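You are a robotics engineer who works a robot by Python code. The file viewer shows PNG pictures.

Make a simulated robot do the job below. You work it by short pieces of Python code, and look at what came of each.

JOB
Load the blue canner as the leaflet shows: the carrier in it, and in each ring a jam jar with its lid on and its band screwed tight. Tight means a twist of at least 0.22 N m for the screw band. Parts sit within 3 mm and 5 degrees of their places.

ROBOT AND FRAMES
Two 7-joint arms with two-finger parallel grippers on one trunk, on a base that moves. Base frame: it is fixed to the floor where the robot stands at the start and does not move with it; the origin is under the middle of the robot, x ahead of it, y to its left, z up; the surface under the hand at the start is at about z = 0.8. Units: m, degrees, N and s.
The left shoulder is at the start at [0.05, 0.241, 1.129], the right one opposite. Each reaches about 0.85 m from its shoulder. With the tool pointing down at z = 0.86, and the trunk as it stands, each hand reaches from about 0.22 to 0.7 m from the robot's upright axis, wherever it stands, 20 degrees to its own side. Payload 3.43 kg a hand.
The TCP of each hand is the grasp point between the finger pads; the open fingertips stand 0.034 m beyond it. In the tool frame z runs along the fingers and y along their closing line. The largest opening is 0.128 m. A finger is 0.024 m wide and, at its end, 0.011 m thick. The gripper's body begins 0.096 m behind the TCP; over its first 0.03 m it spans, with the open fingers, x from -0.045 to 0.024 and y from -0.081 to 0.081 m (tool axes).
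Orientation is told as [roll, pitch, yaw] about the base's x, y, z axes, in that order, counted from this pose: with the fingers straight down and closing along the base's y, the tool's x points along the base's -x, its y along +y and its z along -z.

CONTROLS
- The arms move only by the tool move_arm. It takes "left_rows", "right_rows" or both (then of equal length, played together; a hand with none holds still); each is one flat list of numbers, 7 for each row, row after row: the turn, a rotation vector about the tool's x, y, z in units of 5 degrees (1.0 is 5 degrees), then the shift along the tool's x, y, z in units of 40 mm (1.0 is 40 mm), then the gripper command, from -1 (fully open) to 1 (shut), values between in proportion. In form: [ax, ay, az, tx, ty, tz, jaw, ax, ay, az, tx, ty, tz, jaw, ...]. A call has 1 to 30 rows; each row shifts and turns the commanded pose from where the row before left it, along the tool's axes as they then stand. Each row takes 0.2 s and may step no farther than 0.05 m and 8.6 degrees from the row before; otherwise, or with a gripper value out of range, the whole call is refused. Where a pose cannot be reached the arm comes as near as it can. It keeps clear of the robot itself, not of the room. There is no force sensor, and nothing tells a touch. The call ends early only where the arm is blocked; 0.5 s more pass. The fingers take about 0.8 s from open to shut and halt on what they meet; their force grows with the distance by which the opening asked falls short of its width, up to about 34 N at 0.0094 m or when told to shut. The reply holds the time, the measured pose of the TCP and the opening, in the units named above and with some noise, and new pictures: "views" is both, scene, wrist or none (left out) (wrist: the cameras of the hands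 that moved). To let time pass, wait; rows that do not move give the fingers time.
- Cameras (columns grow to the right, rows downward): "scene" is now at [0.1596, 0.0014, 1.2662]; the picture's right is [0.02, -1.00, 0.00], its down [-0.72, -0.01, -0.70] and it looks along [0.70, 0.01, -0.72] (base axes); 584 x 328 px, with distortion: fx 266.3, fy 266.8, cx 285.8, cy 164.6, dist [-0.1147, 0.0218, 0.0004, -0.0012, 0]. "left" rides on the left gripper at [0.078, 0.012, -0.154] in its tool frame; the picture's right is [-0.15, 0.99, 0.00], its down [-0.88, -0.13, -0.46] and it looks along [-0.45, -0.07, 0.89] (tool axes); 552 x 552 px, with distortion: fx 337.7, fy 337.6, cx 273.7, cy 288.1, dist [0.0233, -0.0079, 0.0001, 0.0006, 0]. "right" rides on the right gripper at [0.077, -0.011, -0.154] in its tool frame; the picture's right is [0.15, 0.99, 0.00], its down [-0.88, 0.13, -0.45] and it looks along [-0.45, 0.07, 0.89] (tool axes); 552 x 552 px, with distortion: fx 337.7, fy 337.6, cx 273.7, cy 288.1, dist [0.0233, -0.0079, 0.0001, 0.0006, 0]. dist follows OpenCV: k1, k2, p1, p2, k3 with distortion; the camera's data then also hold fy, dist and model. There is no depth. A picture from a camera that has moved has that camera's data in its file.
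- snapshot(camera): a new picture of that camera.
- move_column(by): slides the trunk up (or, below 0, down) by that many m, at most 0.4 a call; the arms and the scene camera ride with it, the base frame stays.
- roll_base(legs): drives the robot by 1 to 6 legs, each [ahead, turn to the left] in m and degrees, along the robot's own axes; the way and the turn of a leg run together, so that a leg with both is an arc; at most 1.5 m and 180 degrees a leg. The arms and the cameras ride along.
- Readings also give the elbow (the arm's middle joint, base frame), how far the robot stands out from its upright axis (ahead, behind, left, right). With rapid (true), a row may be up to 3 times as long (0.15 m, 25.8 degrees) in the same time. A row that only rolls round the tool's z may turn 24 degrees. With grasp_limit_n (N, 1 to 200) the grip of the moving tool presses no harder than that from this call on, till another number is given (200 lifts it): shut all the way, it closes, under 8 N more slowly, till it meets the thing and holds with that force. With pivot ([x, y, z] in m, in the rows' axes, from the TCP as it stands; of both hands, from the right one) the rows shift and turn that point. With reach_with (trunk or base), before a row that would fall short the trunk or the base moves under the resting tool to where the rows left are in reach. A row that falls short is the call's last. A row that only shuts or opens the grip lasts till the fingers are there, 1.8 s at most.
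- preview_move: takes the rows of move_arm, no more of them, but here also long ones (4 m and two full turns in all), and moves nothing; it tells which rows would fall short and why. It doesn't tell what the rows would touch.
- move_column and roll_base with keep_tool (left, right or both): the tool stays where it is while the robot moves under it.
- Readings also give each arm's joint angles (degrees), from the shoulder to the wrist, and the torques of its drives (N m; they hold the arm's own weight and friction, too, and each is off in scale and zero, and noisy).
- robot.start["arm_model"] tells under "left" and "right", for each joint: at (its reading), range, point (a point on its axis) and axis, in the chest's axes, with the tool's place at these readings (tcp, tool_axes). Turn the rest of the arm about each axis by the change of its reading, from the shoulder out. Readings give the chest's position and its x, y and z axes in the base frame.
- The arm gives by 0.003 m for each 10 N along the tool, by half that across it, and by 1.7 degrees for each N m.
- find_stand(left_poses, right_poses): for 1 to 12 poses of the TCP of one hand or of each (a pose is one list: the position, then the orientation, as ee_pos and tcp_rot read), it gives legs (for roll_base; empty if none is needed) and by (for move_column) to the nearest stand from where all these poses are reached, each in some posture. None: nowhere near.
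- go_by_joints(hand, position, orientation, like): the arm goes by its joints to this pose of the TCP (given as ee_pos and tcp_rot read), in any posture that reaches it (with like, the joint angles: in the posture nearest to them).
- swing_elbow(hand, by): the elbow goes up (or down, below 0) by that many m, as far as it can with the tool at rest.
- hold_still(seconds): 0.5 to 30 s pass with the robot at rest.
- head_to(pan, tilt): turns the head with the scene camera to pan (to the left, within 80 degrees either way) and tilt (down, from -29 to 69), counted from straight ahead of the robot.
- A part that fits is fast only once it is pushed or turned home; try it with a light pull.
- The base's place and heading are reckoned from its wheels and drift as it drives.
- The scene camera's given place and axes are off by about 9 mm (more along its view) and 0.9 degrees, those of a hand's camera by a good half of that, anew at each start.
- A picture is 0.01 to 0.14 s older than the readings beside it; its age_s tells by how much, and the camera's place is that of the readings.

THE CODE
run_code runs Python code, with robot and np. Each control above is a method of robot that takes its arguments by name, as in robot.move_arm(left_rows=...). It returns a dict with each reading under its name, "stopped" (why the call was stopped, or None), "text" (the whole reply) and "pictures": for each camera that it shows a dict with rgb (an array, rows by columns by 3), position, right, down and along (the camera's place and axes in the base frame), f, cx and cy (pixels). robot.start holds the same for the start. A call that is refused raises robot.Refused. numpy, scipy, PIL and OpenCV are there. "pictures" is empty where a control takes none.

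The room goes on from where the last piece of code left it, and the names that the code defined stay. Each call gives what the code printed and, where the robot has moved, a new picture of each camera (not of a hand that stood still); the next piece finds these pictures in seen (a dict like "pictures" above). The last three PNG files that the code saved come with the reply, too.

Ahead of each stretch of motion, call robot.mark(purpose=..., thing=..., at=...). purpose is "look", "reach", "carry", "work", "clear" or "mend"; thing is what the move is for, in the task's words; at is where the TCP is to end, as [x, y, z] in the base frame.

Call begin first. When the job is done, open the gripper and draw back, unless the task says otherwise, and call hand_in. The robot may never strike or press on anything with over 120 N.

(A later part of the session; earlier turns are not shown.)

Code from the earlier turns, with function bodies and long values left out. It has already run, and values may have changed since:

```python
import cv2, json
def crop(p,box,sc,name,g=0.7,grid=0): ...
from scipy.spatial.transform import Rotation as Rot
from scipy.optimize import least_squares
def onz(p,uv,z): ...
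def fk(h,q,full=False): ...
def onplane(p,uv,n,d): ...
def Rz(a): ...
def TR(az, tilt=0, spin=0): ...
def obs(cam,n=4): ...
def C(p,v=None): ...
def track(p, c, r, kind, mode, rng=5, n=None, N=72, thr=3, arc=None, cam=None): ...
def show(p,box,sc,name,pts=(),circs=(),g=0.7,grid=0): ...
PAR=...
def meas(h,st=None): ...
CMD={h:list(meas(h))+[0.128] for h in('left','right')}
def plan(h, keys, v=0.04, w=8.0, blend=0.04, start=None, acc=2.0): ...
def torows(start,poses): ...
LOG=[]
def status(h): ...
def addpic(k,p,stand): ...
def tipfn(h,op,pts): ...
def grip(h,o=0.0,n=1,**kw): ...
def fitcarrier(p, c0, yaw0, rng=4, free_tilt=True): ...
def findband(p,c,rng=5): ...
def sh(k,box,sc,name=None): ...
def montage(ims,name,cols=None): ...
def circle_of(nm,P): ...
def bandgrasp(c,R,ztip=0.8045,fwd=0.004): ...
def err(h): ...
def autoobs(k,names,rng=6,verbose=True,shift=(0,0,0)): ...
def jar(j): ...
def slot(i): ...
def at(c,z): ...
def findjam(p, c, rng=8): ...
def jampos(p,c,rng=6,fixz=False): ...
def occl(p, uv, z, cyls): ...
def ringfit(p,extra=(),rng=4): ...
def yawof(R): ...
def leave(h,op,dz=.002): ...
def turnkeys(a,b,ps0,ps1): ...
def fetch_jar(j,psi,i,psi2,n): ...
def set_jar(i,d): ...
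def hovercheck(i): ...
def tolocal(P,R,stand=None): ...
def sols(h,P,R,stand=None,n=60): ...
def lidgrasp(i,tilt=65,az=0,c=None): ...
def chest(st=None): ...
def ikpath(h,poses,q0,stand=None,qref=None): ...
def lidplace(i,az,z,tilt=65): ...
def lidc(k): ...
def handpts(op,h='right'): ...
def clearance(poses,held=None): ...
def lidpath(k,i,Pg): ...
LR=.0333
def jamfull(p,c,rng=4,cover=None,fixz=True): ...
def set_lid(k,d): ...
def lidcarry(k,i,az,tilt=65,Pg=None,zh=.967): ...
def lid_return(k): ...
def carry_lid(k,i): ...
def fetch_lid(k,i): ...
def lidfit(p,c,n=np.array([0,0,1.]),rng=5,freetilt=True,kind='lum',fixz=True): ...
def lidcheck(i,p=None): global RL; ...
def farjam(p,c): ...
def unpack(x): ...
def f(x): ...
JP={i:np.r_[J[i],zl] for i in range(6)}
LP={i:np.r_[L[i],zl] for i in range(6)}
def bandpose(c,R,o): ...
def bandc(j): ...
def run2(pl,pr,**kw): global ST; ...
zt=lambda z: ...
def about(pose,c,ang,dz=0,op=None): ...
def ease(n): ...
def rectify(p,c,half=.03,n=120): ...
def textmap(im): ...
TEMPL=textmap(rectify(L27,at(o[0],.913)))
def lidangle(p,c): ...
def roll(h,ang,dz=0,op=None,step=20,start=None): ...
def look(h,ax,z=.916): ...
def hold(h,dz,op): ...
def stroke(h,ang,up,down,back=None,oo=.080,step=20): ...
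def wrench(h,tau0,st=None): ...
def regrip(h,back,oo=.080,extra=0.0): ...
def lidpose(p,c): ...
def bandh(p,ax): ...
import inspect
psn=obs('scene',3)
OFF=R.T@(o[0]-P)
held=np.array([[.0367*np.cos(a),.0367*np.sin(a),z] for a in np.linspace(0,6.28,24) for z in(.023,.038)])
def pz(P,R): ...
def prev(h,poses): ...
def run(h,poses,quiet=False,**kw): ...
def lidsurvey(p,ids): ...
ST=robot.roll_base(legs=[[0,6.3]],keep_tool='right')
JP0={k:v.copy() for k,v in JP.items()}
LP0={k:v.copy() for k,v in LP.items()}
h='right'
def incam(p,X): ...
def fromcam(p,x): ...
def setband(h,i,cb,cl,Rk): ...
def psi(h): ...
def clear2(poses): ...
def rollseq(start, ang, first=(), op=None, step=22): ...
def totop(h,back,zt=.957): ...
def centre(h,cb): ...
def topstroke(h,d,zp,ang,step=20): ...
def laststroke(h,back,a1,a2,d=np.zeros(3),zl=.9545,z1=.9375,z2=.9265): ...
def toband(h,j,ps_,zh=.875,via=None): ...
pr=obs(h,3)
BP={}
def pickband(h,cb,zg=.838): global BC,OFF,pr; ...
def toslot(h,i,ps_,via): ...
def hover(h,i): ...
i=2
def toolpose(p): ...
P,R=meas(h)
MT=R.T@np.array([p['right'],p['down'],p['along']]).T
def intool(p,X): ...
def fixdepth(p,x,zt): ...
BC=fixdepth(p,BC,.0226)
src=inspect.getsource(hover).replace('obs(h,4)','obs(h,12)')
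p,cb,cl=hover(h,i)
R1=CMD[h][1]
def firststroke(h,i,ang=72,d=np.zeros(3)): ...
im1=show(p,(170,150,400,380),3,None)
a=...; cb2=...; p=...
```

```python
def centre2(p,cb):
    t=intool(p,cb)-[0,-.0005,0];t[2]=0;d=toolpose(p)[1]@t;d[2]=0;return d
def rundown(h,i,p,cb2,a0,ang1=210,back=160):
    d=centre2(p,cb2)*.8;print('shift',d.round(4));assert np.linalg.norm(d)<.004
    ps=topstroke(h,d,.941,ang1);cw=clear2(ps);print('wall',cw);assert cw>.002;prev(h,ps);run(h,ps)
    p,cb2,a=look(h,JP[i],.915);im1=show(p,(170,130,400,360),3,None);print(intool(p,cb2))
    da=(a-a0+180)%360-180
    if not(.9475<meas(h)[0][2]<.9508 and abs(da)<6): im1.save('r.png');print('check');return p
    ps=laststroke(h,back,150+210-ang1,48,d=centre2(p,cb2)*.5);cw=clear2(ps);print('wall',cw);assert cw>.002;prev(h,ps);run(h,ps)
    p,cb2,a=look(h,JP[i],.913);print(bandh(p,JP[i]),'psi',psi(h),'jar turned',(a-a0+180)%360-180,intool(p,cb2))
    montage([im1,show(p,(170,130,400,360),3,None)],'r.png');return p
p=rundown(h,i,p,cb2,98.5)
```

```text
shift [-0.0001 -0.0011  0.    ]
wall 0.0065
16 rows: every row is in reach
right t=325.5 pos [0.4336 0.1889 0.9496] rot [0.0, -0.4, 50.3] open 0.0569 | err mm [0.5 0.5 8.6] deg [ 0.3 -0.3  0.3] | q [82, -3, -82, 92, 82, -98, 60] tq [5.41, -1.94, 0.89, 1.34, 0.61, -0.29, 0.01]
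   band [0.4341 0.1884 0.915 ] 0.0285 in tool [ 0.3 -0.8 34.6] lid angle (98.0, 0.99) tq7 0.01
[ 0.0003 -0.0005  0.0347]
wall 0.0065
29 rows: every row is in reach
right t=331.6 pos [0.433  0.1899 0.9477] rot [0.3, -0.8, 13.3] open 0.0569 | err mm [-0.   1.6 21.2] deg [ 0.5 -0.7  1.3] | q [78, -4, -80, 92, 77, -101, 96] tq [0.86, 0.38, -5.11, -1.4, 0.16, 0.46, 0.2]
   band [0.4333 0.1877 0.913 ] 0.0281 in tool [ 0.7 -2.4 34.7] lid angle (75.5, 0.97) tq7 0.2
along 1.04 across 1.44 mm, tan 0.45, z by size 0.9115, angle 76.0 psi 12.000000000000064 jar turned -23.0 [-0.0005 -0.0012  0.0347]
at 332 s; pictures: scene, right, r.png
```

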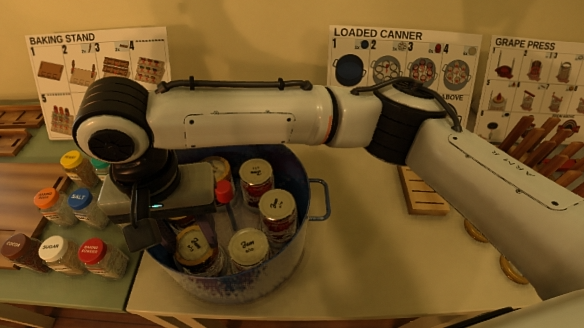

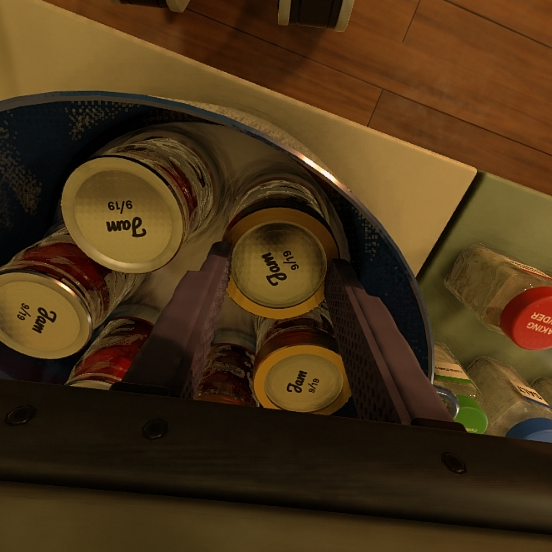

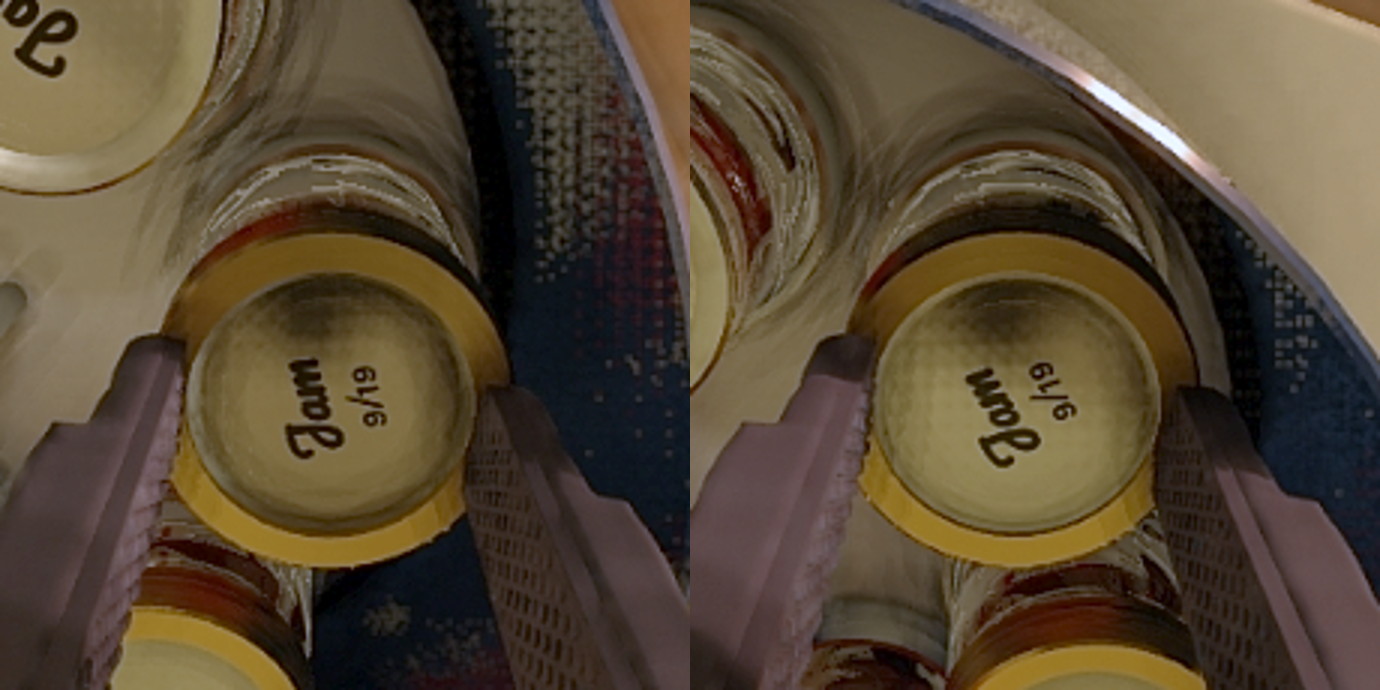

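```python
for k in range(len(LOG)-1,0,-1):
    hh,c,s=LOG[k];e=s[hh+'_ee_pos'][2]-c[0][2]
    if s['time_s']<262: break
    if e>.004 and c[0][2]<.945 and e<.04:
        j=k
        while not(LOG[j][0]==hh and abs(LOG[j][2][hh+'_ee_pos'][2]-LOG[j][1][0][2])<.002): j-=1
        t0=np.array(LOG[j][2][hh+'_joint torques'])
        q=s[hh+'_joint angles'];pp,T,pts,ax=fk(hh,q,True);Jz=np.cross(ax,pp-pts)[:,2]
        print(hh,s['time_s'],'err %.1f'%(e*1000),'wrench',wrench(hh,t0,s),'Jz',Jz.round(2),'dt',(np.array(s[hh+'_joint torques'])-t0).round(2),'chest z',s['chest position'][2],LOG[j][2]['chest position'][2])
```

```text
right 331.6 err 21.2 wrench [ -0.3    3.28 -35.34  -0.28  -0.02  -0.23] Jz [ 0.31 -0.07  0.31  0.07 -0.    0.    0.  ] dt [ -9.34   1.79 -11.09  -2.42   0.14   0.53   0.23] chest z 1.1884 1.1883
right 325.5 err 8.6 wrench [ -3.82   0.13 -14.61  -0.29  -0.34  -0.04] Jz [ 0.31 -0.05  0.31  0.05 -0.    0.    0.  ] dt [-4.79 -0.53 -5.09  0.32  0.59 -0.22  0.04] chest z 1.1856 1.1883
right 318.7 err 4.4 wrench [-1.76 -0.37 -8.36  0.79 -0.64 -0.1 ] Jz [ 0.31 -0.03  0.32  0.03 -0.    0.    0.  ] dt [-1.92  0.01 -2.17  0.36 -0.27  0.71  0.1 ] chest z 1.1903 1.191
right 303.7 err 20.1 wrench [ -2.92  -1.96 -33.23   1.43  -0.78  -0.34] Jz [ 0.4  -0.04  0.28  0.05 -0.   -0.    0.  ] dt [-12.07   1.73  -8.84  -0.96   0.24   1.02   0.35] chest z 1.187 1.1852
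right 297.6 err 8.4 wrench [ -1.67   0.92 -13.99   0.45  -0.31  -0.06] Jz [ 0.4  -0.02  0.28  0.03 -0.   -0.    0.  ] dt [-5.23 -0.47 -3.52  0.22  0.27  0.65  0.06] chest z 1.1913 1.1852
right 290.0 err 5.2 wrench [-0.42 -2.9  -9.12  0.92 -0.74 -0.08] Jz [ 0.39 -0.02  0.29  0.02  0.    0.   -0.  ] dt [-3.11  1.51 -2.39 -0.24 -0.58  0.38  0.08] chest z 1.1872 1.191
left 273.0 err 20.6 wrench [  6.05  -6.98 -35.79   0.23   0.52  -0.33] Jz [ 0.46  0.03  0.3  -0.07 -0.   -0.   -0.  ] dt [-15.55  -3.38  -8.51   1.91  -0.07  -1.64  -0.33] chest z 1.1926 1.192
left 272.1 err 20.6 wrench [  2.94  -6.48 -35.88   0.11  -0.29  -0.42] Jz [ 0.46  0.03  0.3  -0.07 -0.   -0.   -0.  ] dt [-15.56  -3.52  -8.46   2.75  -0.15  -1.7   -0.42] chest z 1.1921 1.192
left 271.1 err 21.3 wrench [  6.68  -8.6  -35.72   0.41   0.06  -0.02] Jz [ 0.46  0.03  0.3  -0.07 -0.    0.   -0.  ] dt [-14.72  -3.71  -7.92   1.62  -0.39  -2.18  -0.02] chest z 1.1926 1.192
left 267.3 err 12.5 wrench [  4.29  -4.01 -21.33   0.45   0.38  -0.25] Jz [ 0.46  0.02  0.3  -0.05 -0.   -0.   -0.  ] dt [-9.27 -1.83 -5.18  0.67 -0.32 -0.71 -0.25] chest z 1.1938 1.1946
left 266.6 err 13.3 wrench [  1.76  -1.94 -21.53  -0.1    0.19  -0.28] Jz [ 0.46  0.02  0.3  -0.06 -0.   -0.   -0.  ] dt [-10.17  -1.06  -5.35   1.24   0.04  -0.55  -0.28] chest z 1.1938 1.1946
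left 265.5 err 11.8 wrench [  4.13  -3.57 -19.58   0.05   0.5   -0.28] Jz [ 0.46  0.02  0.3  -0.06 -0.   -0.   -0.  ] dt [-8.9  -1.52 -4.32  0.76 -0.07 -0.9  -0.28] chest z 1.1939 1.1946
left 264.4 err 10.8 wrench [  4.61  -3.31 -18.53   0.35   0.53  -0.29] Jz [ 0.46  0.03  0.3  -0.07 -0.   -0.   -0.  ] dt [-8.1  -1.54 -4.4   0.59 -0.32 -0.62 -0.29] chest z 1.1938 1.1946
left 263.2 err 12.6 wrench [  4.7   -4.67 -23.43   0.1   -0.01  -0.04] Jz [ 0.46  0.03  0.3  -0.07 -0.   -0.   -0.  ] dt [-9.23 -2.03 -5.21  0.83 -0.39 -1.43 -0.04] chest z 1.1941 1.1946
at 332 s; pictures: none, as the robot has not moved
```

```python
b=CMD[h]
ps=[[at(b[0],z),Rz(-a)@b[1],.057] for z,a in((.9235,2),(.9215,8),(.9215,15),(.9215,19))]
run(h,ps);p,cb2,a=look(h,JP[i],.913);print(intool(p,cb2))
```

```text
right t=332.8 pos [0.4332 0.1899 0.9476] rot [0.2, -0.6, -5.8] open 0.0569 | err mm [ 0.2  1.6 26.1] deg [ 0.1 -0.6  1.2] | q [76, -4, -78, 92, 76, -103, 115] tq [-2.13, 1.5, -7.31, -1.85, 0.24, 1.34, 0.38]
   band [0.433  0.1885 0.913 ] 0.028 in tool [ 0.4 -1.5 34.6] lid angle (57.5, 0.98) tq7 0.38
[-0.0008 -0.0011  0.0351]
at 333 s; pictures: scene, right
```

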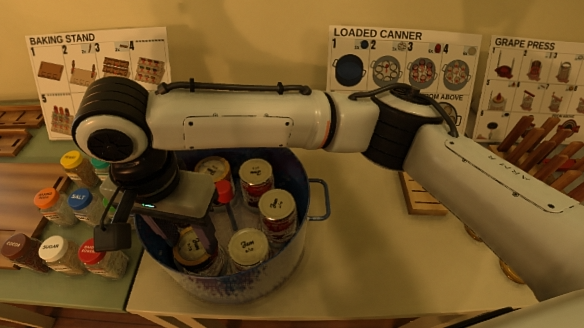

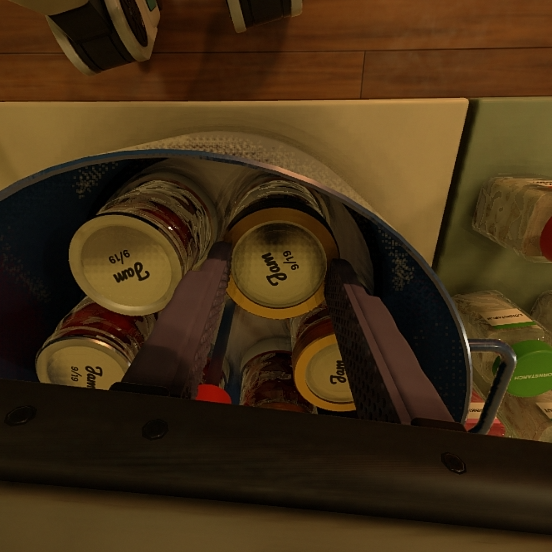

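```python
q=C(psn)
for nm,uv,z in[('holder near-left',(1035/2,425/2),.80),('holder near-right',(1105/2,408/2),.80),('holder left',(965/2,362/2),.82),('black disc',(1105/2,470/2),.82),('red',(1135/2,395/2),.82)]:
    print(nm,onz(q,np.array([uv]),z)[0].round(3))
crop(psn,(420,90,584,290),5,'s.png')
ps_now=obs('scene',2);crop(ps_now,(400,60,584,290),4,'s2.png')
```

```text
holder near-left [ 0.543 -0.588  0.8  ]
holder near-right [ 0.56  -0.711  0.8  ]
holder left [ 0.63  -0.519  0.82 ]
black disc [ 0.468 -0.622  0.82 ]
red [ 0.565 -0.746  0.82 ]
at 333 s; pictures: s.png, s2.png
```

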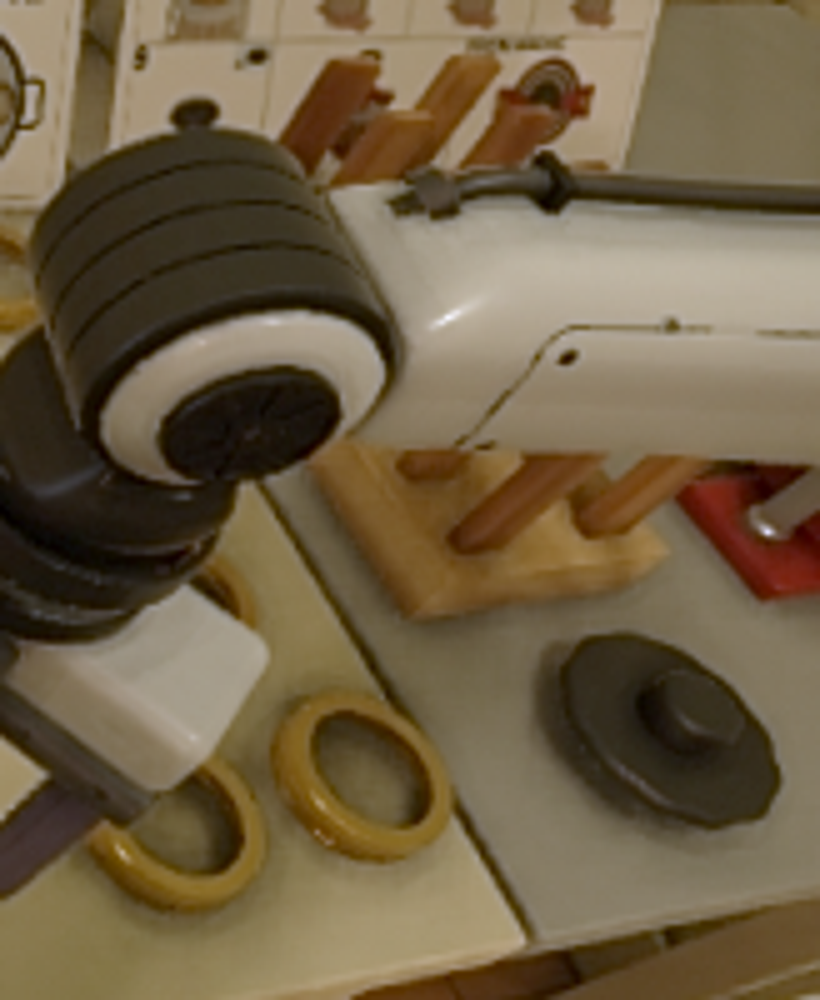

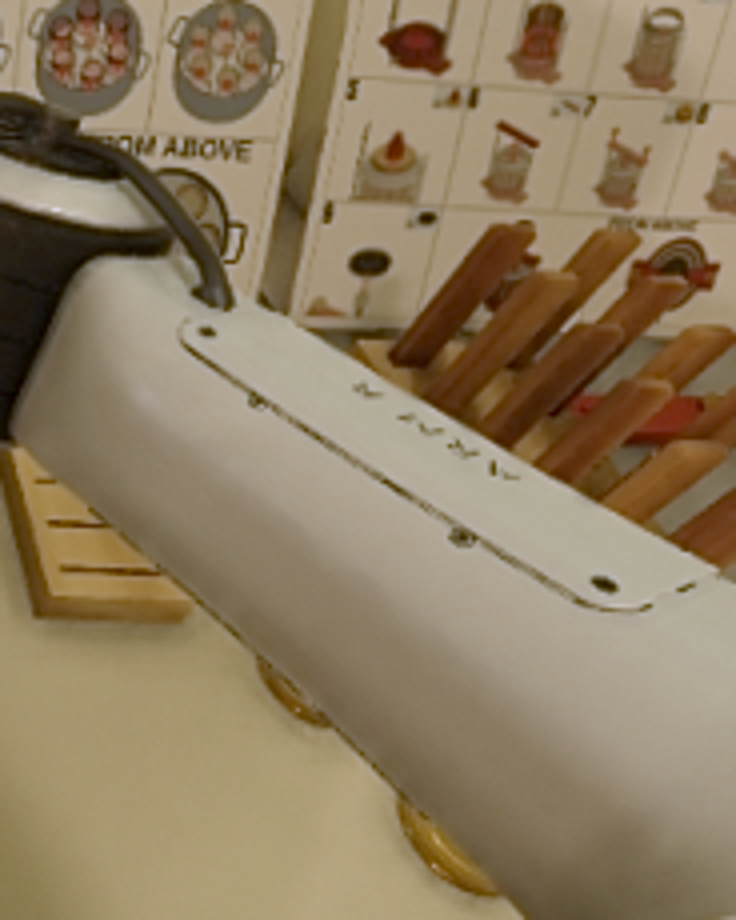

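```python
def toband(h,c,ps_,zh=.875,via=None):
    b=CMD[h];p0=psi(h)
    if p0<-90: p0+=360
    ps=[[at(b[0],z),b[1],.057] for z in(.933,.947)]
    via=via or [np.array([.505,-.10,1.02])]
    pts=[at(b[0],1.03)]+via+[at(c,zh+.04),at(c,zh)]
    L=np.cumsum([0]+[np.linalg.norm(y-x) for x,y in zip(pts,pts[1:])]);f=np.minimum(1,.1+.9*L/L[-2])
    keys=[(x,TR(p0+(ps_-p0)*t),.057 if k==0 else .086) for k,(x,t) in enumerate(zip(pts,f))]
    return ps+plan(h,keys,start=ps[-1],blend=.035,v=.042)
c=BP['4'];ps=toband(h,c+[.0015,.002,0],135,via=[np.array([.49,-.09,1.025])]);print(len(ps),clearance(ps[3:]),clear2(ps))
prev(h,ps)
robot.mark(purpose='reach',thing='screw band',at=at(c,.838).tolist())
run(h,ps)
pr=obs(h,3);o=findband(pr,at(c,.816),9);print(o[0],o[1],centre(h,o[0]),centre2(pr,o[0]))
show(pr,(130,100,430,400),3,'r.png',pts=[o[2]])
```

```text
23 {'wall': 0.0211, 'knob': 0.0517, 'handle': 0.0376} 0.0209
23 rows: every row is in reach
right t=337.8 pos [ 0.5584 -0.4062  0.8743] rot [0.0, 0.0, 135.0] open 0.0863 | err mm [ 0.2 -0.5 -0.7] deg [0. 0. 0.] | q [65, 99, -82, 110, 88, -72, -107] tq [4.56, 6.52, 5.81, 0.84, -0.09, 0.15, -0.03]
[ 0.5564 -0.4088  0.816 ] 0.0284 [-0.0026 -0.0033  0.    ] [-0.0032 -0.001   0.    ]
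at 338 s; pictures: scene, right, r.png
```

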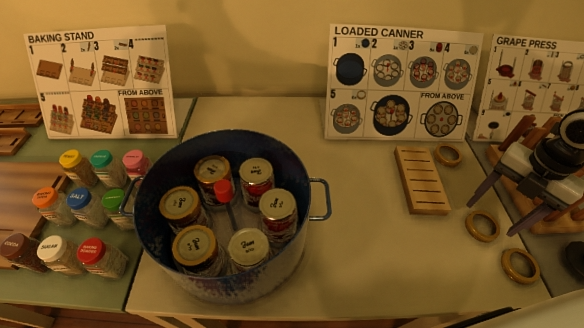

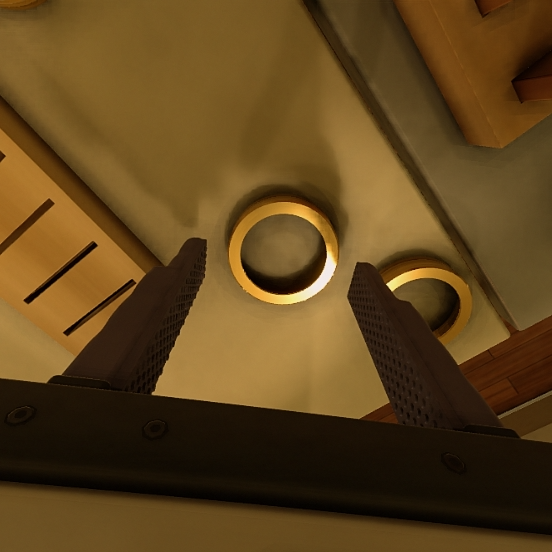

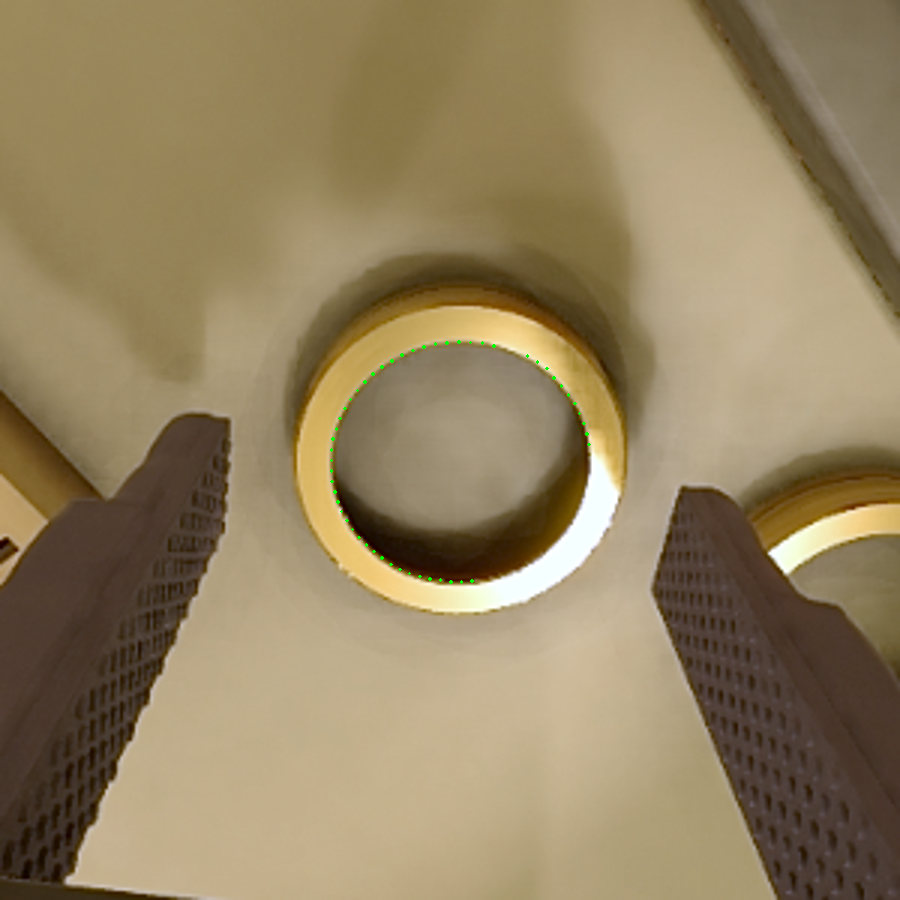

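```python
def pickband(h,p,cb,zg=.838):
    global pr,BC,OFF
    b=CMD[h];g=at(b[0]+centre2(p,cb),zg)
    ps=plan(h,[(at(g,.858),b[1],.086),(g,b[1],.086)],v=.02,blend=.008,acc=1.5)+[[g,b[1],.06]]
    run(h,ps)
    pr=obs(h,3);o=findband(pr,cb,8);zt=(meas(h)[0][2]+toolpose(pr)[0][2]+zg)/3-.8157
    BC=fixdepth(pr,incam(pr,o[0]),zt);OFF=intool(pr,fromcam(pr,BC));print('in tool',np.round(OFF*1000,1),'r',o[1],'cam',BC)
    assert .070<ST[h+'_opening']<.075
pickband(h,pr,o[0])
i=3;ps=toslot(h,i,247,[np.array([.52,-.24,.99]),np.array([.475,-.07,1.03])])
Q,e=ikpath(h,ps,np.array(ST['right_joint angles']));print(Q[:,6].round(),e)
print(len(ps),clearance(ps,held));prev(h,ps)
robot.mark(purpose='carry',thing='screw band',at=at(JP[i],.94).tolist())
run(h,ps);p,cb,cl=hover(h,i);print(toolpose(p)[0])
```

```text
right t=339.6 pos [ 0.5558 -0.4083  0.838 ] rot [0.0, 0.0, 134.9] open 0.0715 | err mm [ 0.7 -1.7  0. ] deg [ 0.   0.  -0.1] | q [61, 97, -86, 108, 86, -66, -106] tq [4.54, 6.73, 5.37, 0.88, 0.01, 0.07, -0.08]
in tool [-0.6 -0.4 22.3] r 0.0284 cam [ 0.0033 -0.0059  0.19  ]
[-106. -107. -108. -110. -111. -112. -112. -111. -110. -109. -109. -110. -113. -117. -122. -129. -132. -133. -133.] 2.3909303653989127e-05
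19 {'wall': 0.0186, 'knob': 0.0384, 'handle': 0.035}
19 rows: every row is in reach
right t=343.8 pos [0.4409 0.0973 0.9658] rot [-0.3, 0.0, -113.1] open 0.0714 | err mm [ 0.  -0.6 -2.2] deg [ 0.1  0.3 -0.1] | q [89, 14, -87, 111, 91, -93, -133] tq [9.82, -1.44, 5.87, 0.92, 0.05, 0.03, -0.06]
band [0.4404 0.0978 0.9447] seen [0.4404 0.0973 0.9447] 0.0288
lid [0.4379 0.0998 0.912 ] vs map [-2.7  2.5  0. ] 58 by text vs map [-1.   3.2  1. ] 141.0 band-lid [ 2.5 -2.  32.7]
[0.4411 0.0982 0.967 ]
at 344 s; pictures: scene, right, r.png
```

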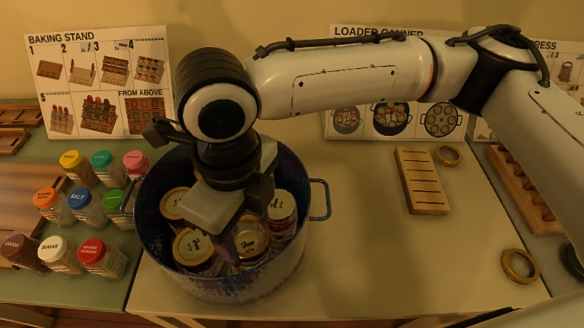

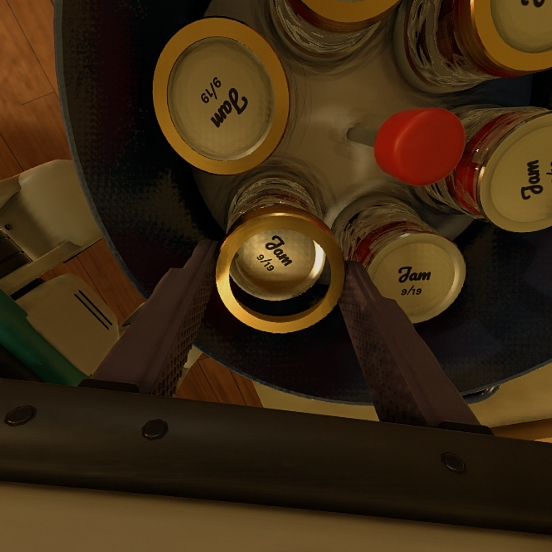

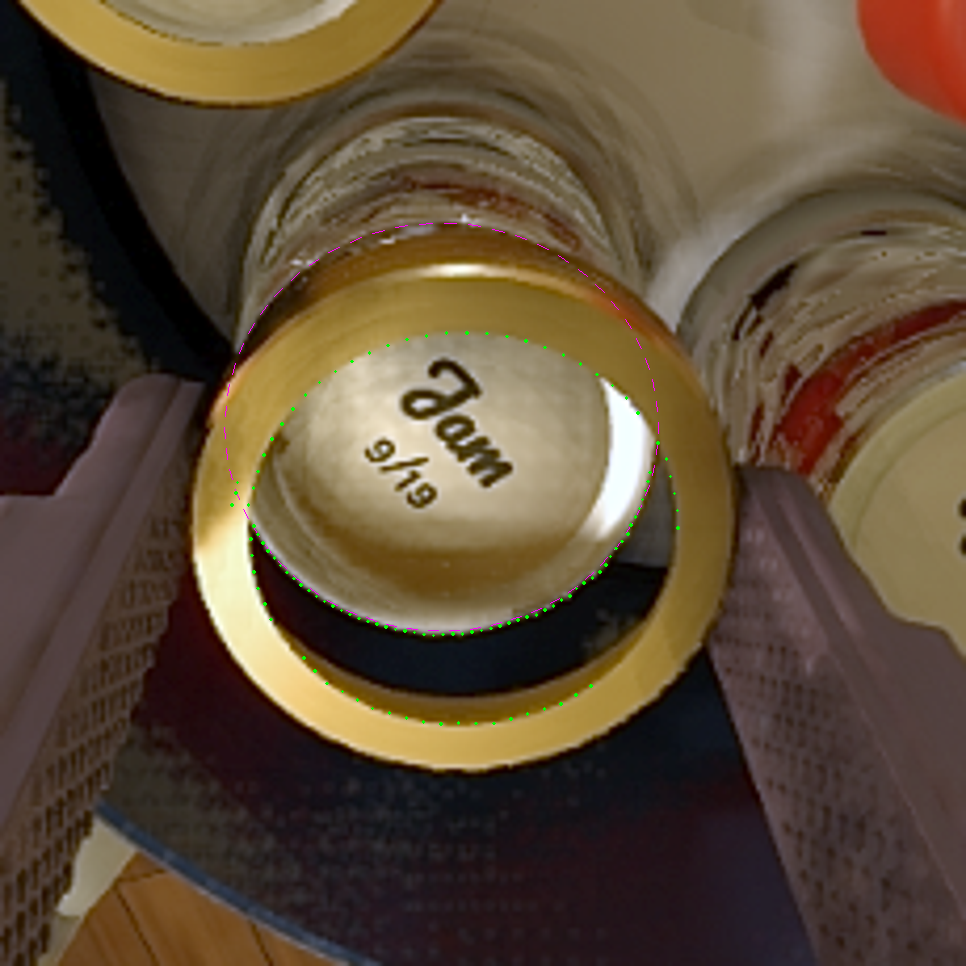

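```python
lidsurvey(p,[4,5]);o2=findband(p,at(JP[2],.913),7);print('band2',o2[0],o2[1],'vs map',((o2[0]-JP[2])*1000).round(1))
sc=obs('scene',4)
ims=[show(p,(190,140,380,340),4,None,circs=[(at(cc,z),r) for z,r in((.885,.0365),(.83,.0365))]) for cc in(JP[3],cl+JP[3]-LP[3])]
montage(ims,'r.png')
```

```text
lid 4 [0.5225 0.0588 0.912 ] d mm [-3.6  0.5  0. ] n 64 res 0.15
  lid 5 [0.598  0.1084 0.912 ] d mm [-2.  -0.2  0. ] n 43 res 0.26
band2 [0.4314 0.1898 0.913 ] 0.0285 vs map [-2.3  1.   1. ]
at 344 s; pictures: r.png
```

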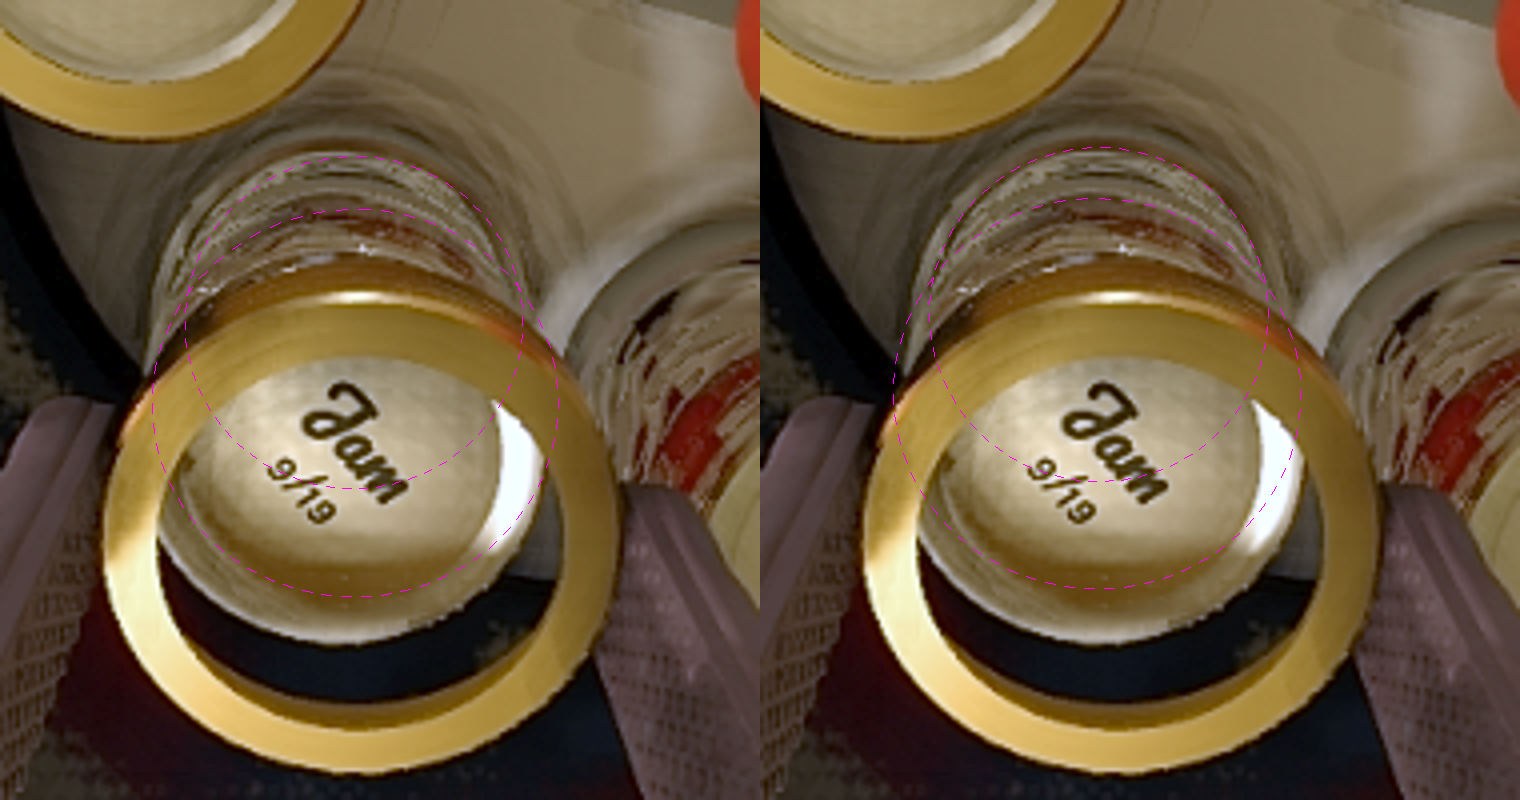

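```python
rc=np.array([PAR['rimx'],PAR['rimy'],PAR['rimz']])
ims=[show(p,(0,0,552,450),2,None,circs=[(rc,PAR['rimi']),(rc,PAR['rimo'])])]
montage(ims,'r.png')
```

```text
at 344 s; pictures: r.png
```

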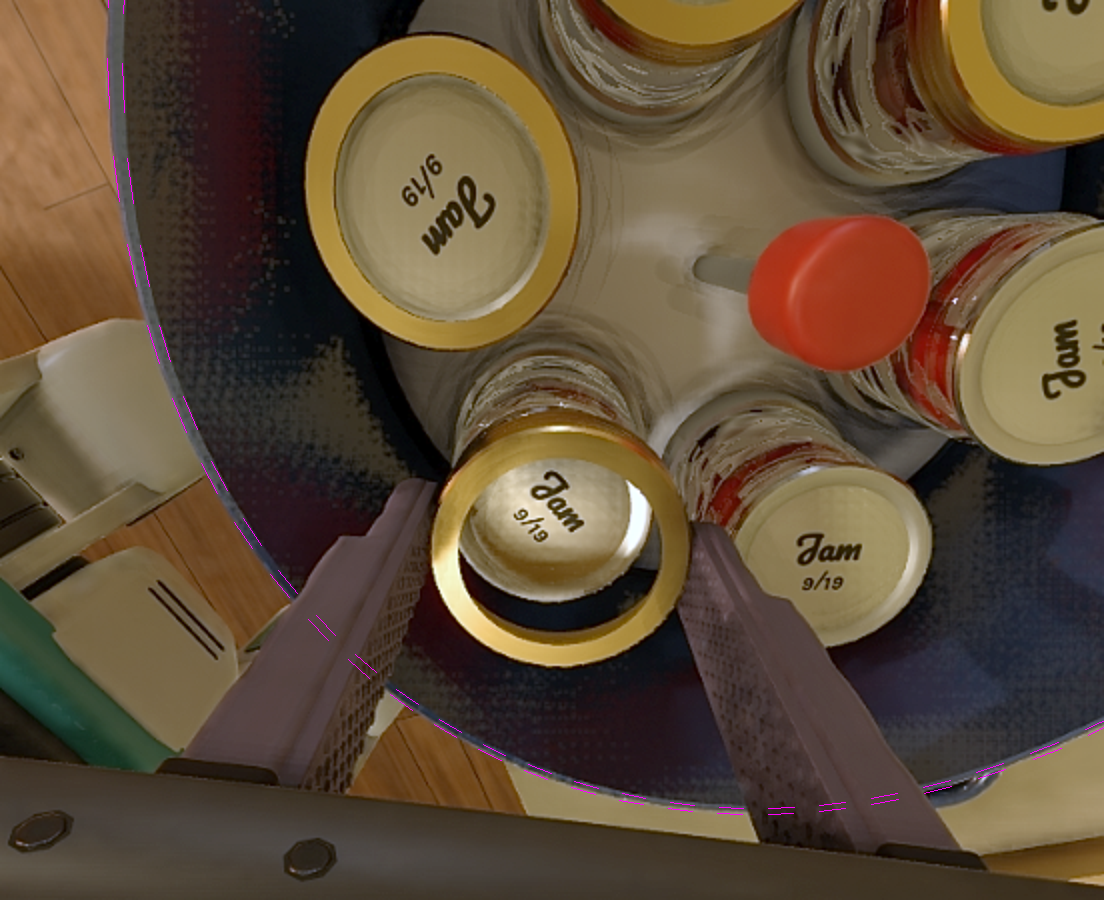

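```python
DR=np.array([0.,.0005,0])
for k in (3,4,5): JP[k]=JP0[k]+DR;LP[k]=LP0[k]+DR
R1=CMD[h][1];cb[2]=.9443
d=setband(h,i,cb+[0,-.0002,0],cl,R1)
p,cb2,a0=look(h,JP[i],.9177);print('jar',JP[i],'cmd',CMD[h][0],bandh(p,JP[i]))
show(p,(170,150,400,380),4.2,'r.png')
print([clear2([[CMD[h][0],TR(x),.080]]) for x in (250,247,244,180,177,175,172)])
```

```text
right t=345.1 pos [0.4384 0.0988 0.9486] rot [-0.3, 0.0, -113.1] open 0.0714 | err mm [ 0.3 -1.3 -0.6] deg [ 0.1  0.3 -0.1] | q [88, 14, -88, 111, 88, -92, -133] tq [9.73, -1.55, 5.73, 0.87, -0.01, 0.16, -0.05]
right t=345.9 pos [0.4369 0.0994 0.944 ] rot [0.5, 0.0, -113.0] open 0.0715 | err mm [-0.7 -0.7  2.8] deg [-0.2 -0.5  0. ] | q [87, 13, -89, 111, 88, -92, -133] tq [7.46, -2.11, 3.09, 1.21, 0.37, 1.03, 0.01]
   band [0.4381 0.0958 0.9177] 0.03 in tool [-2.9  2.3 26.3] lid angle (143.0, 0.96) tq7 0.01
jar [0.4373 0.0988 0.912 ] cmd [0.4376 0.1001 0.9412] along 3.69 across -2.89 mm, tan 0.47, z by size 0.9275, angle 142.5
[0.0053, 0.0067, 0.0081, 0.0071, 0.0057, 0.0049, 0.0036]
at 346 s; pictures: scene, right, r.png
```

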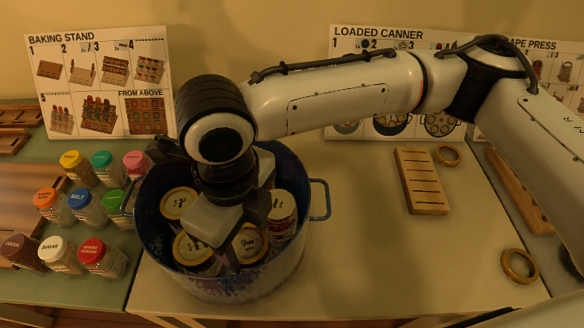

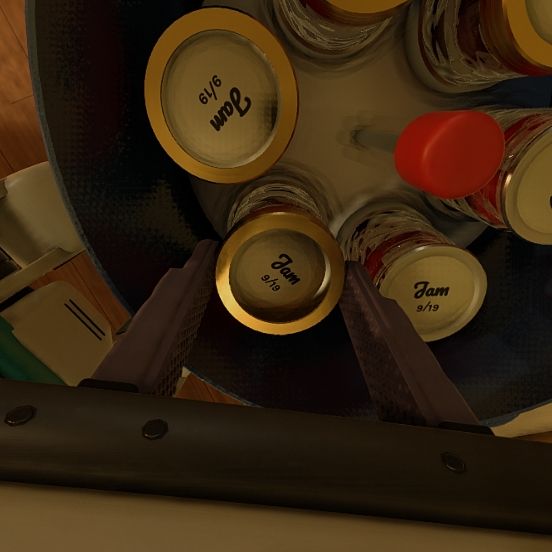

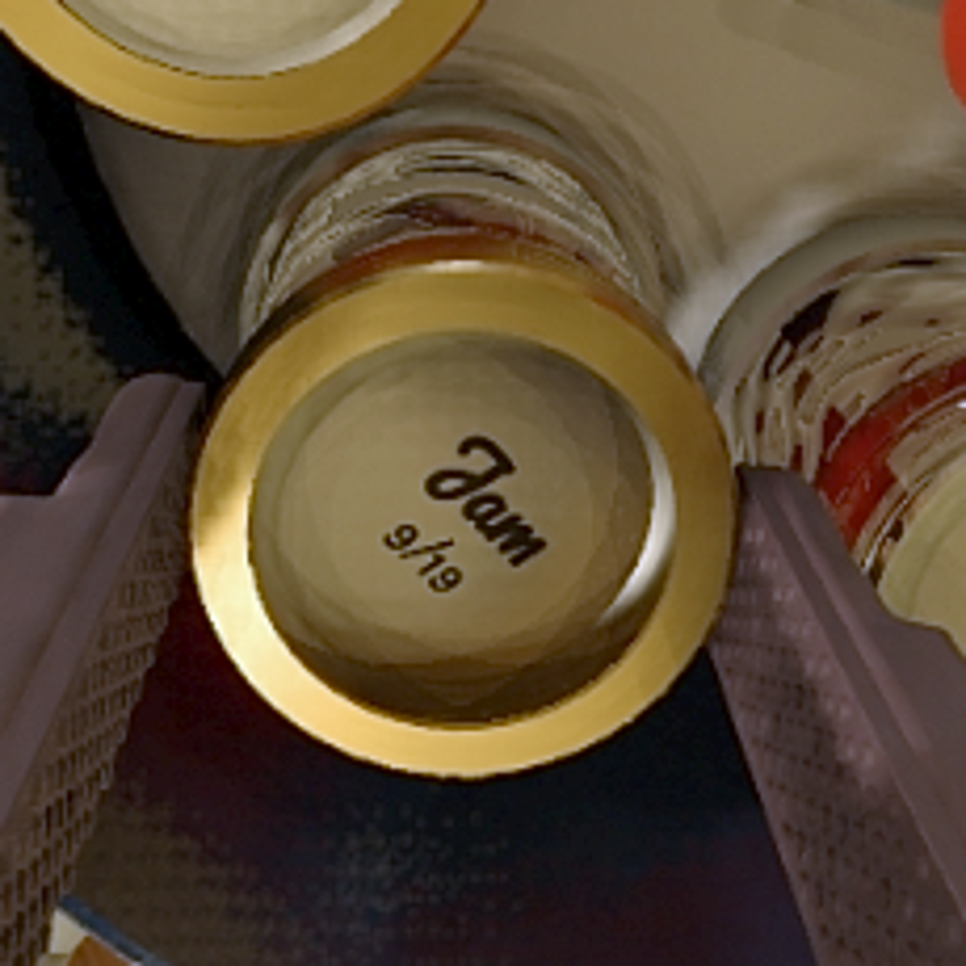

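```python
p=obs(h,6);q=C(p);Pt,Rt=toolpose(p)
def bandtilt(p,c,rng=6):
    q=C(p);Pt,Rt=toolpose(p);findband(p,c,3);v=np.r_[c,0,0.]
    nn=lambda v:Rot.from_rotvec(Rt[:,0]*v[3]+Rt[:,1]*v[4]).as_matrix()@np.array([0,0,1.])
    for g in(rng,3,2):
        ui=track(p,v[:3],.0284,'band','out',g,n=nn(v),thr=3)
        uo=track(p,v[:3]-.001*nn(v),.0363,'lum','in',g,n=nn(v),thr=5,arc=(np.degrees(np.arctan2(-Rt[1,0],-Rt[0,0]))-75,np.degrees(np.arctan2(-Rt[1,0],-Rt[0,0]))+75),N=40)
        def f(x):
            X=onplane(q,ui,nn(x),nn(x)@x[:3]);return np.r_[(np.linalg.norm(X-x[:3],axis=1)-.0286)/.19*q['f'],x[3]*100]
        o=least_squares(f,v,loss='cauchy',f_scale=.5,x_scale=[1e-3]*3+[.01]*2);v=o.x
    return v,ui,uo,nn(v)
v,ui,uo,n=bandtilt(p,fromcam(p,BC));print(v[:3],np.degrees(v[3:]),n,intool(p,v[:3]),'was',OFF)
ct,a=lidpose(p,cl);print('lid by text',ct,a,'hover text',LP0[3]+[.0025,-.001,0]+[-.001,.0032,0],'hover outline',cl,'tool',Pt)
lidsurvey(p,[4]);o2=findband(p,at(JP[2],.913),7);print('band2',o2[0],o2[1])
print(wrench(h,np.array(LOG[-2][2]['right_joint torques'])))
show(p,(190,150,380,350),5,'r.png',pts=[ui],circs=[(fromcam(p,BC),.0284)])
```

```text
[0.4388 0.0989 0.9242] [ 0.1169 -2.1019] [0.0162 0.033  0.9993] [-0.0007 -0.0005  0.0216] was [-0.0006 -0.0004  0.0223]
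lid by text [0.4412 0.0966 0.913 ] 143.0 hover text [0.4396 0.1005 0.912 ] hover outline [0.4379 0.0998 0.912 ] tool [0.4392 0.0994 0.9458]
  lid 4 [0.524  0.0578 0.912 ] d mm [ 0.4 -2.1  0. ] n 67 res 0.17
band2 [0.4328 0.1888 0.913 ] 0.0285
[-1.66  1.34 -9.61  0.44  0.06 -0.06]
at 346 s; pictures: r.png
```

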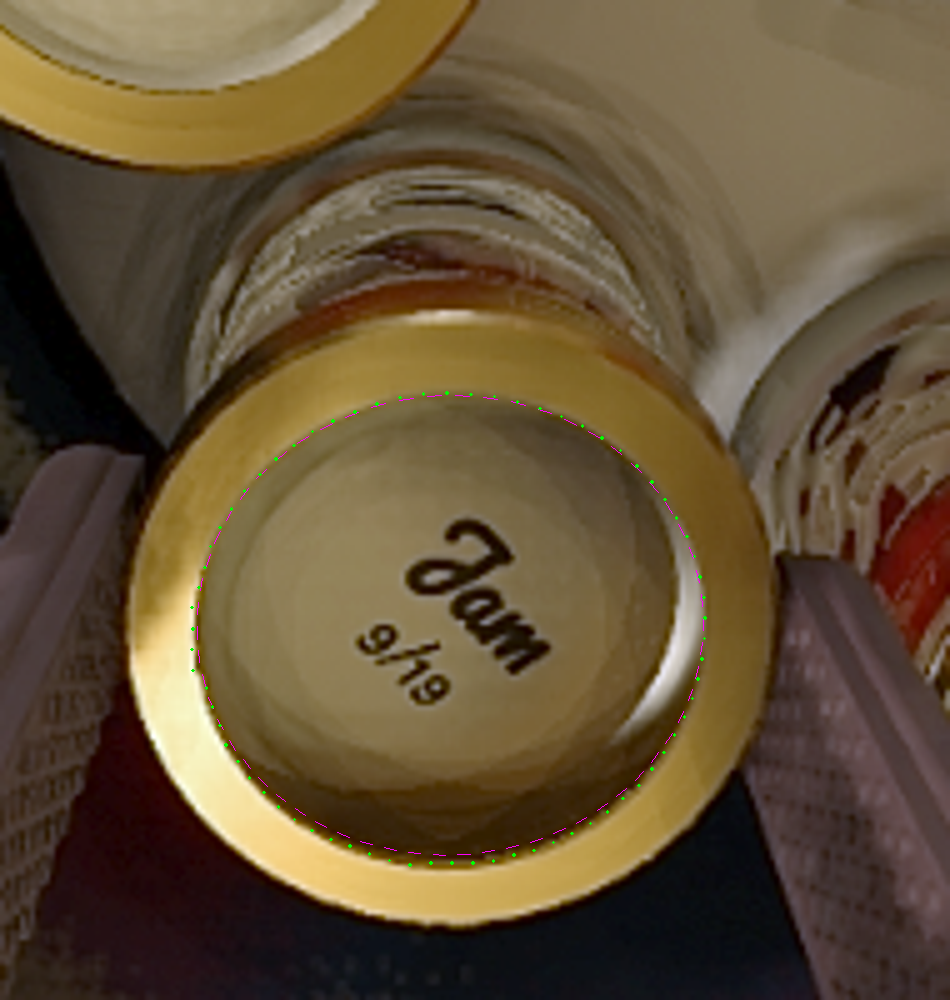

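```python
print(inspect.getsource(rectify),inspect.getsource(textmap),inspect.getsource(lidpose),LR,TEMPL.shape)
def textaff(p,c):
    ct,a=lidpose(p,c);t=textmap(rectify(p,at(ct,.913))).astype(np.float32);n=len(t)
    T=cv2.warpAffine(TEMPL.astype(np.float32),cv2.getRotationMatrix2D((n/2-.5,n/2-.5),a,1),(n,n))
    W=np.eye(2,3,dtype=np.float32);cc,W=cv2.findTransformECC(T,t,W,cv2.MOTION_AFFINE,(3,200,1e-6),None,3)
    return ct,a,W,cc,t
ims=[]
for nm,c in(('s3',cl),('s4',LP[4]),('s2',JP[2])):
    ct,a,W,cc,t=textaff(p,c);U,S,Vt=np.linalg.svd(W[:,:2]);print(nm,ct,a,'scales',S.round(3),'dir',U[:,0].round(2),round(cc,3));print(W.round(3))
sc=obs('scene',6);crop(sc,(215,205,290,285),11,'s.png')
```

```text
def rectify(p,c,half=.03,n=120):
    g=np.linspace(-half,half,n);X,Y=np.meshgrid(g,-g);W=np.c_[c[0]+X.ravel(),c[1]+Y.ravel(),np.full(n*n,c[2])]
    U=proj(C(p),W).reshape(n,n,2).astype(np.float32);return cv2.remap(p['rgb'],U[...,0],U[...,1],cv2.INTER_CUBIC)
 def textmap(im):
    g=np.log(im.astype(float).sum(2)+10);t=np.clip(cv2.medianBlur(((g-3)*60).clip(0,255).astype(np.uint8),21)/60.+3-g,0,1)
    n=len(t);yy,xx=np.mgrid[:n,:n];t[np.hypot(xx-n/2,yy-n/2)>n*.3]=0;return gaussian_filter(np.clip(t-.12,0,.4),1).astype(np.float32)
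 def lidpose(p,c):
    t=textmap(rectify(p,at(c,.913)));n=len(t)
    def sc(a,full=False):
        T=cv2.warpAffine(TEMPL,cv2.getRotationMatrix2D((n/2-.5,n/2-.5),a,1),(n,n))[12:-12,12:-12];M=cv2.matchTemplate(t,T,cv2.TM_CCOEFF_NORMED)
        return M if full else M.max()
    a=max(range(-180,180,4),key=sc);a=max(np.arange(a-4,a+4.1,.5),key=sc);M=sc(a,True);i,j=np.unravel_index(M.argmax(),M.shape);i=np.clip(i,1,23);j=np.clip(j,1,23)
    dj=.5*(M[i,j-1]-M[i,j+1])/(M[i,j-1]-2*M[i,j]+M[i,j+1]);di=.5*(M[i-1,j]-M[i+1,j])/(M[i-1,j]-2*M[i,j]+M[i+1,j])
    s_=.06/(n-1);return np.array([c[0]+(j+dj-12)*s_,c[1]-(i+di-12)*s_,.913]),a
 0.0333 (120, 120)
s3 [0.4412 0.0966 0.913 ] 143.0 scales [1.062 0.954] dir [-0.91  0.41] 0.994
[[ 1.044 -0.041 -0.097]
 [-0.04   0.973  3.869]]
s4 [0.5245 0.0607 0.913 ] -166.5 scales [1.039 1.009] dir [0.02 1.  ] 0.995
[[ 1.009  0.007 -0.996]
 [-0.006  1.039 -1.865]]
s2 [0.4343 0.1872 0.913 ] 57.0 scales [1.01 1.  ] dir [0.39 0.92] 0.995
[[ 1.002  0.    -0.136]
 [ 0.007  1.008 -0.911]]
at 346 s; pictures: s.png
```

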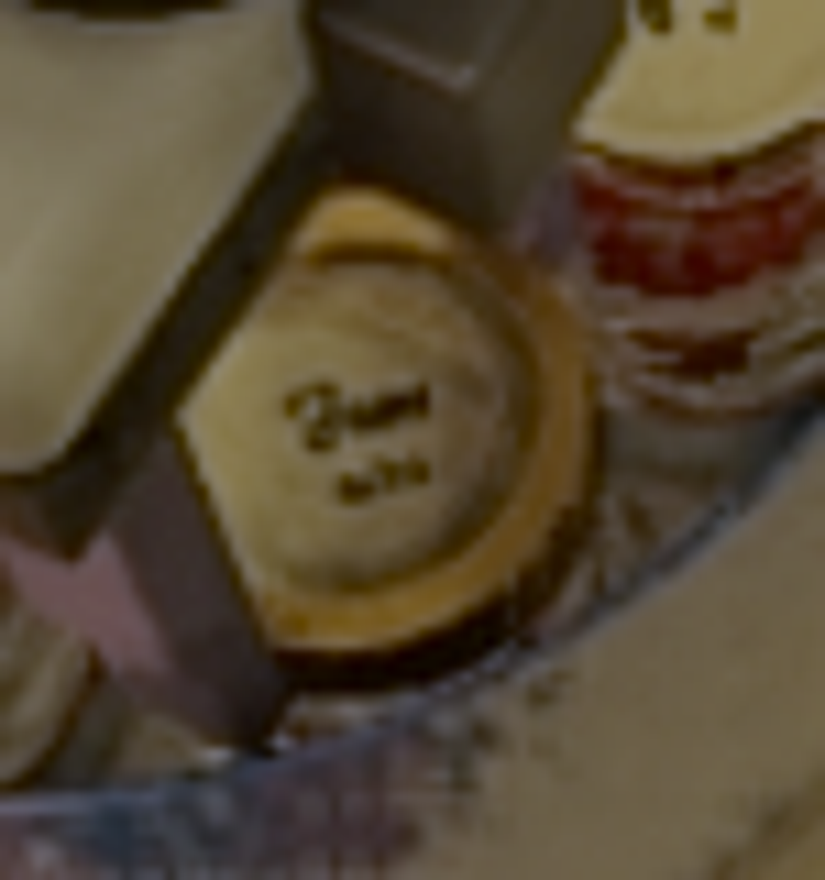

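```python
robot.mark(purpose='mend',thing='screw band',at=at(JP[i],.94).tolist())
b=CMD[h];rgt=b[1][:,1]
ps=[[at(b[0]+rgt*s,z),b[1],.06] for s,z in((0,.946),(0,.950),(.0003,.954),(.0008,.959),(.001,.965))]
run(h,ps);pj=p
p,cb,cl=hover(h,i);ph=p;print(toolpose(p)[0])
ct,a,W,cc,t=textaff(p,cl);print(ct,a,W.round(3))
v,ui,uo,n=bandtilt(p,fromcam(p,BC));print('band',v[:3],np.degrees(v[3:]),intool(p,v[:3]))
lidsurvey(p,[4]);o2=findband(p,at(JP[2],.913),7);print('band2',o2[0],o2[1])
```

```text
right t=347.4 pos [0.4382 0.0974 0.963 ] rot [-0.1, 0.0, -113.1] open 0.0714 | err mm [-0.3 -2.3 -2. ] deg [ 0.   0.1 -0.1] | q [89, 14, -87, 111, 90, -93, -133] tq [10.39, -1.66, 5.98, 0.45, 0.12, -0.05, -0.09]
band [0.438  0.0989 0.9422] seen [0.438  0.0989 0.9422] 0.0287
lid [0.4388 0.0995 0.912 ] vs map [0.7 0.7 0. ] 58 by text vs map [2.3 1.4 1. ] 140.0 band-lid [-0.8 -0.6 30.2]
[0.4387 0.0993 0.9645]
[0.4405 0.1002 0.913 ] 140.0 [[ 1.01   0.012 -1.364]
 [-0.015  1.007  0.496]]
band [0.438  0.0985 0.9422] [-0.0324 -4.6704] [-0.001  -0.0003  0.0223]
  lid 4 [0.5234 0.0586 0.912 ] d mm [-0.1 -1.3  0. ] n 69 res 0.16
band2 [0.4323 0.1896 0.913 ] 0.0285
at 347 s; pictures: scene, right, r.png
```

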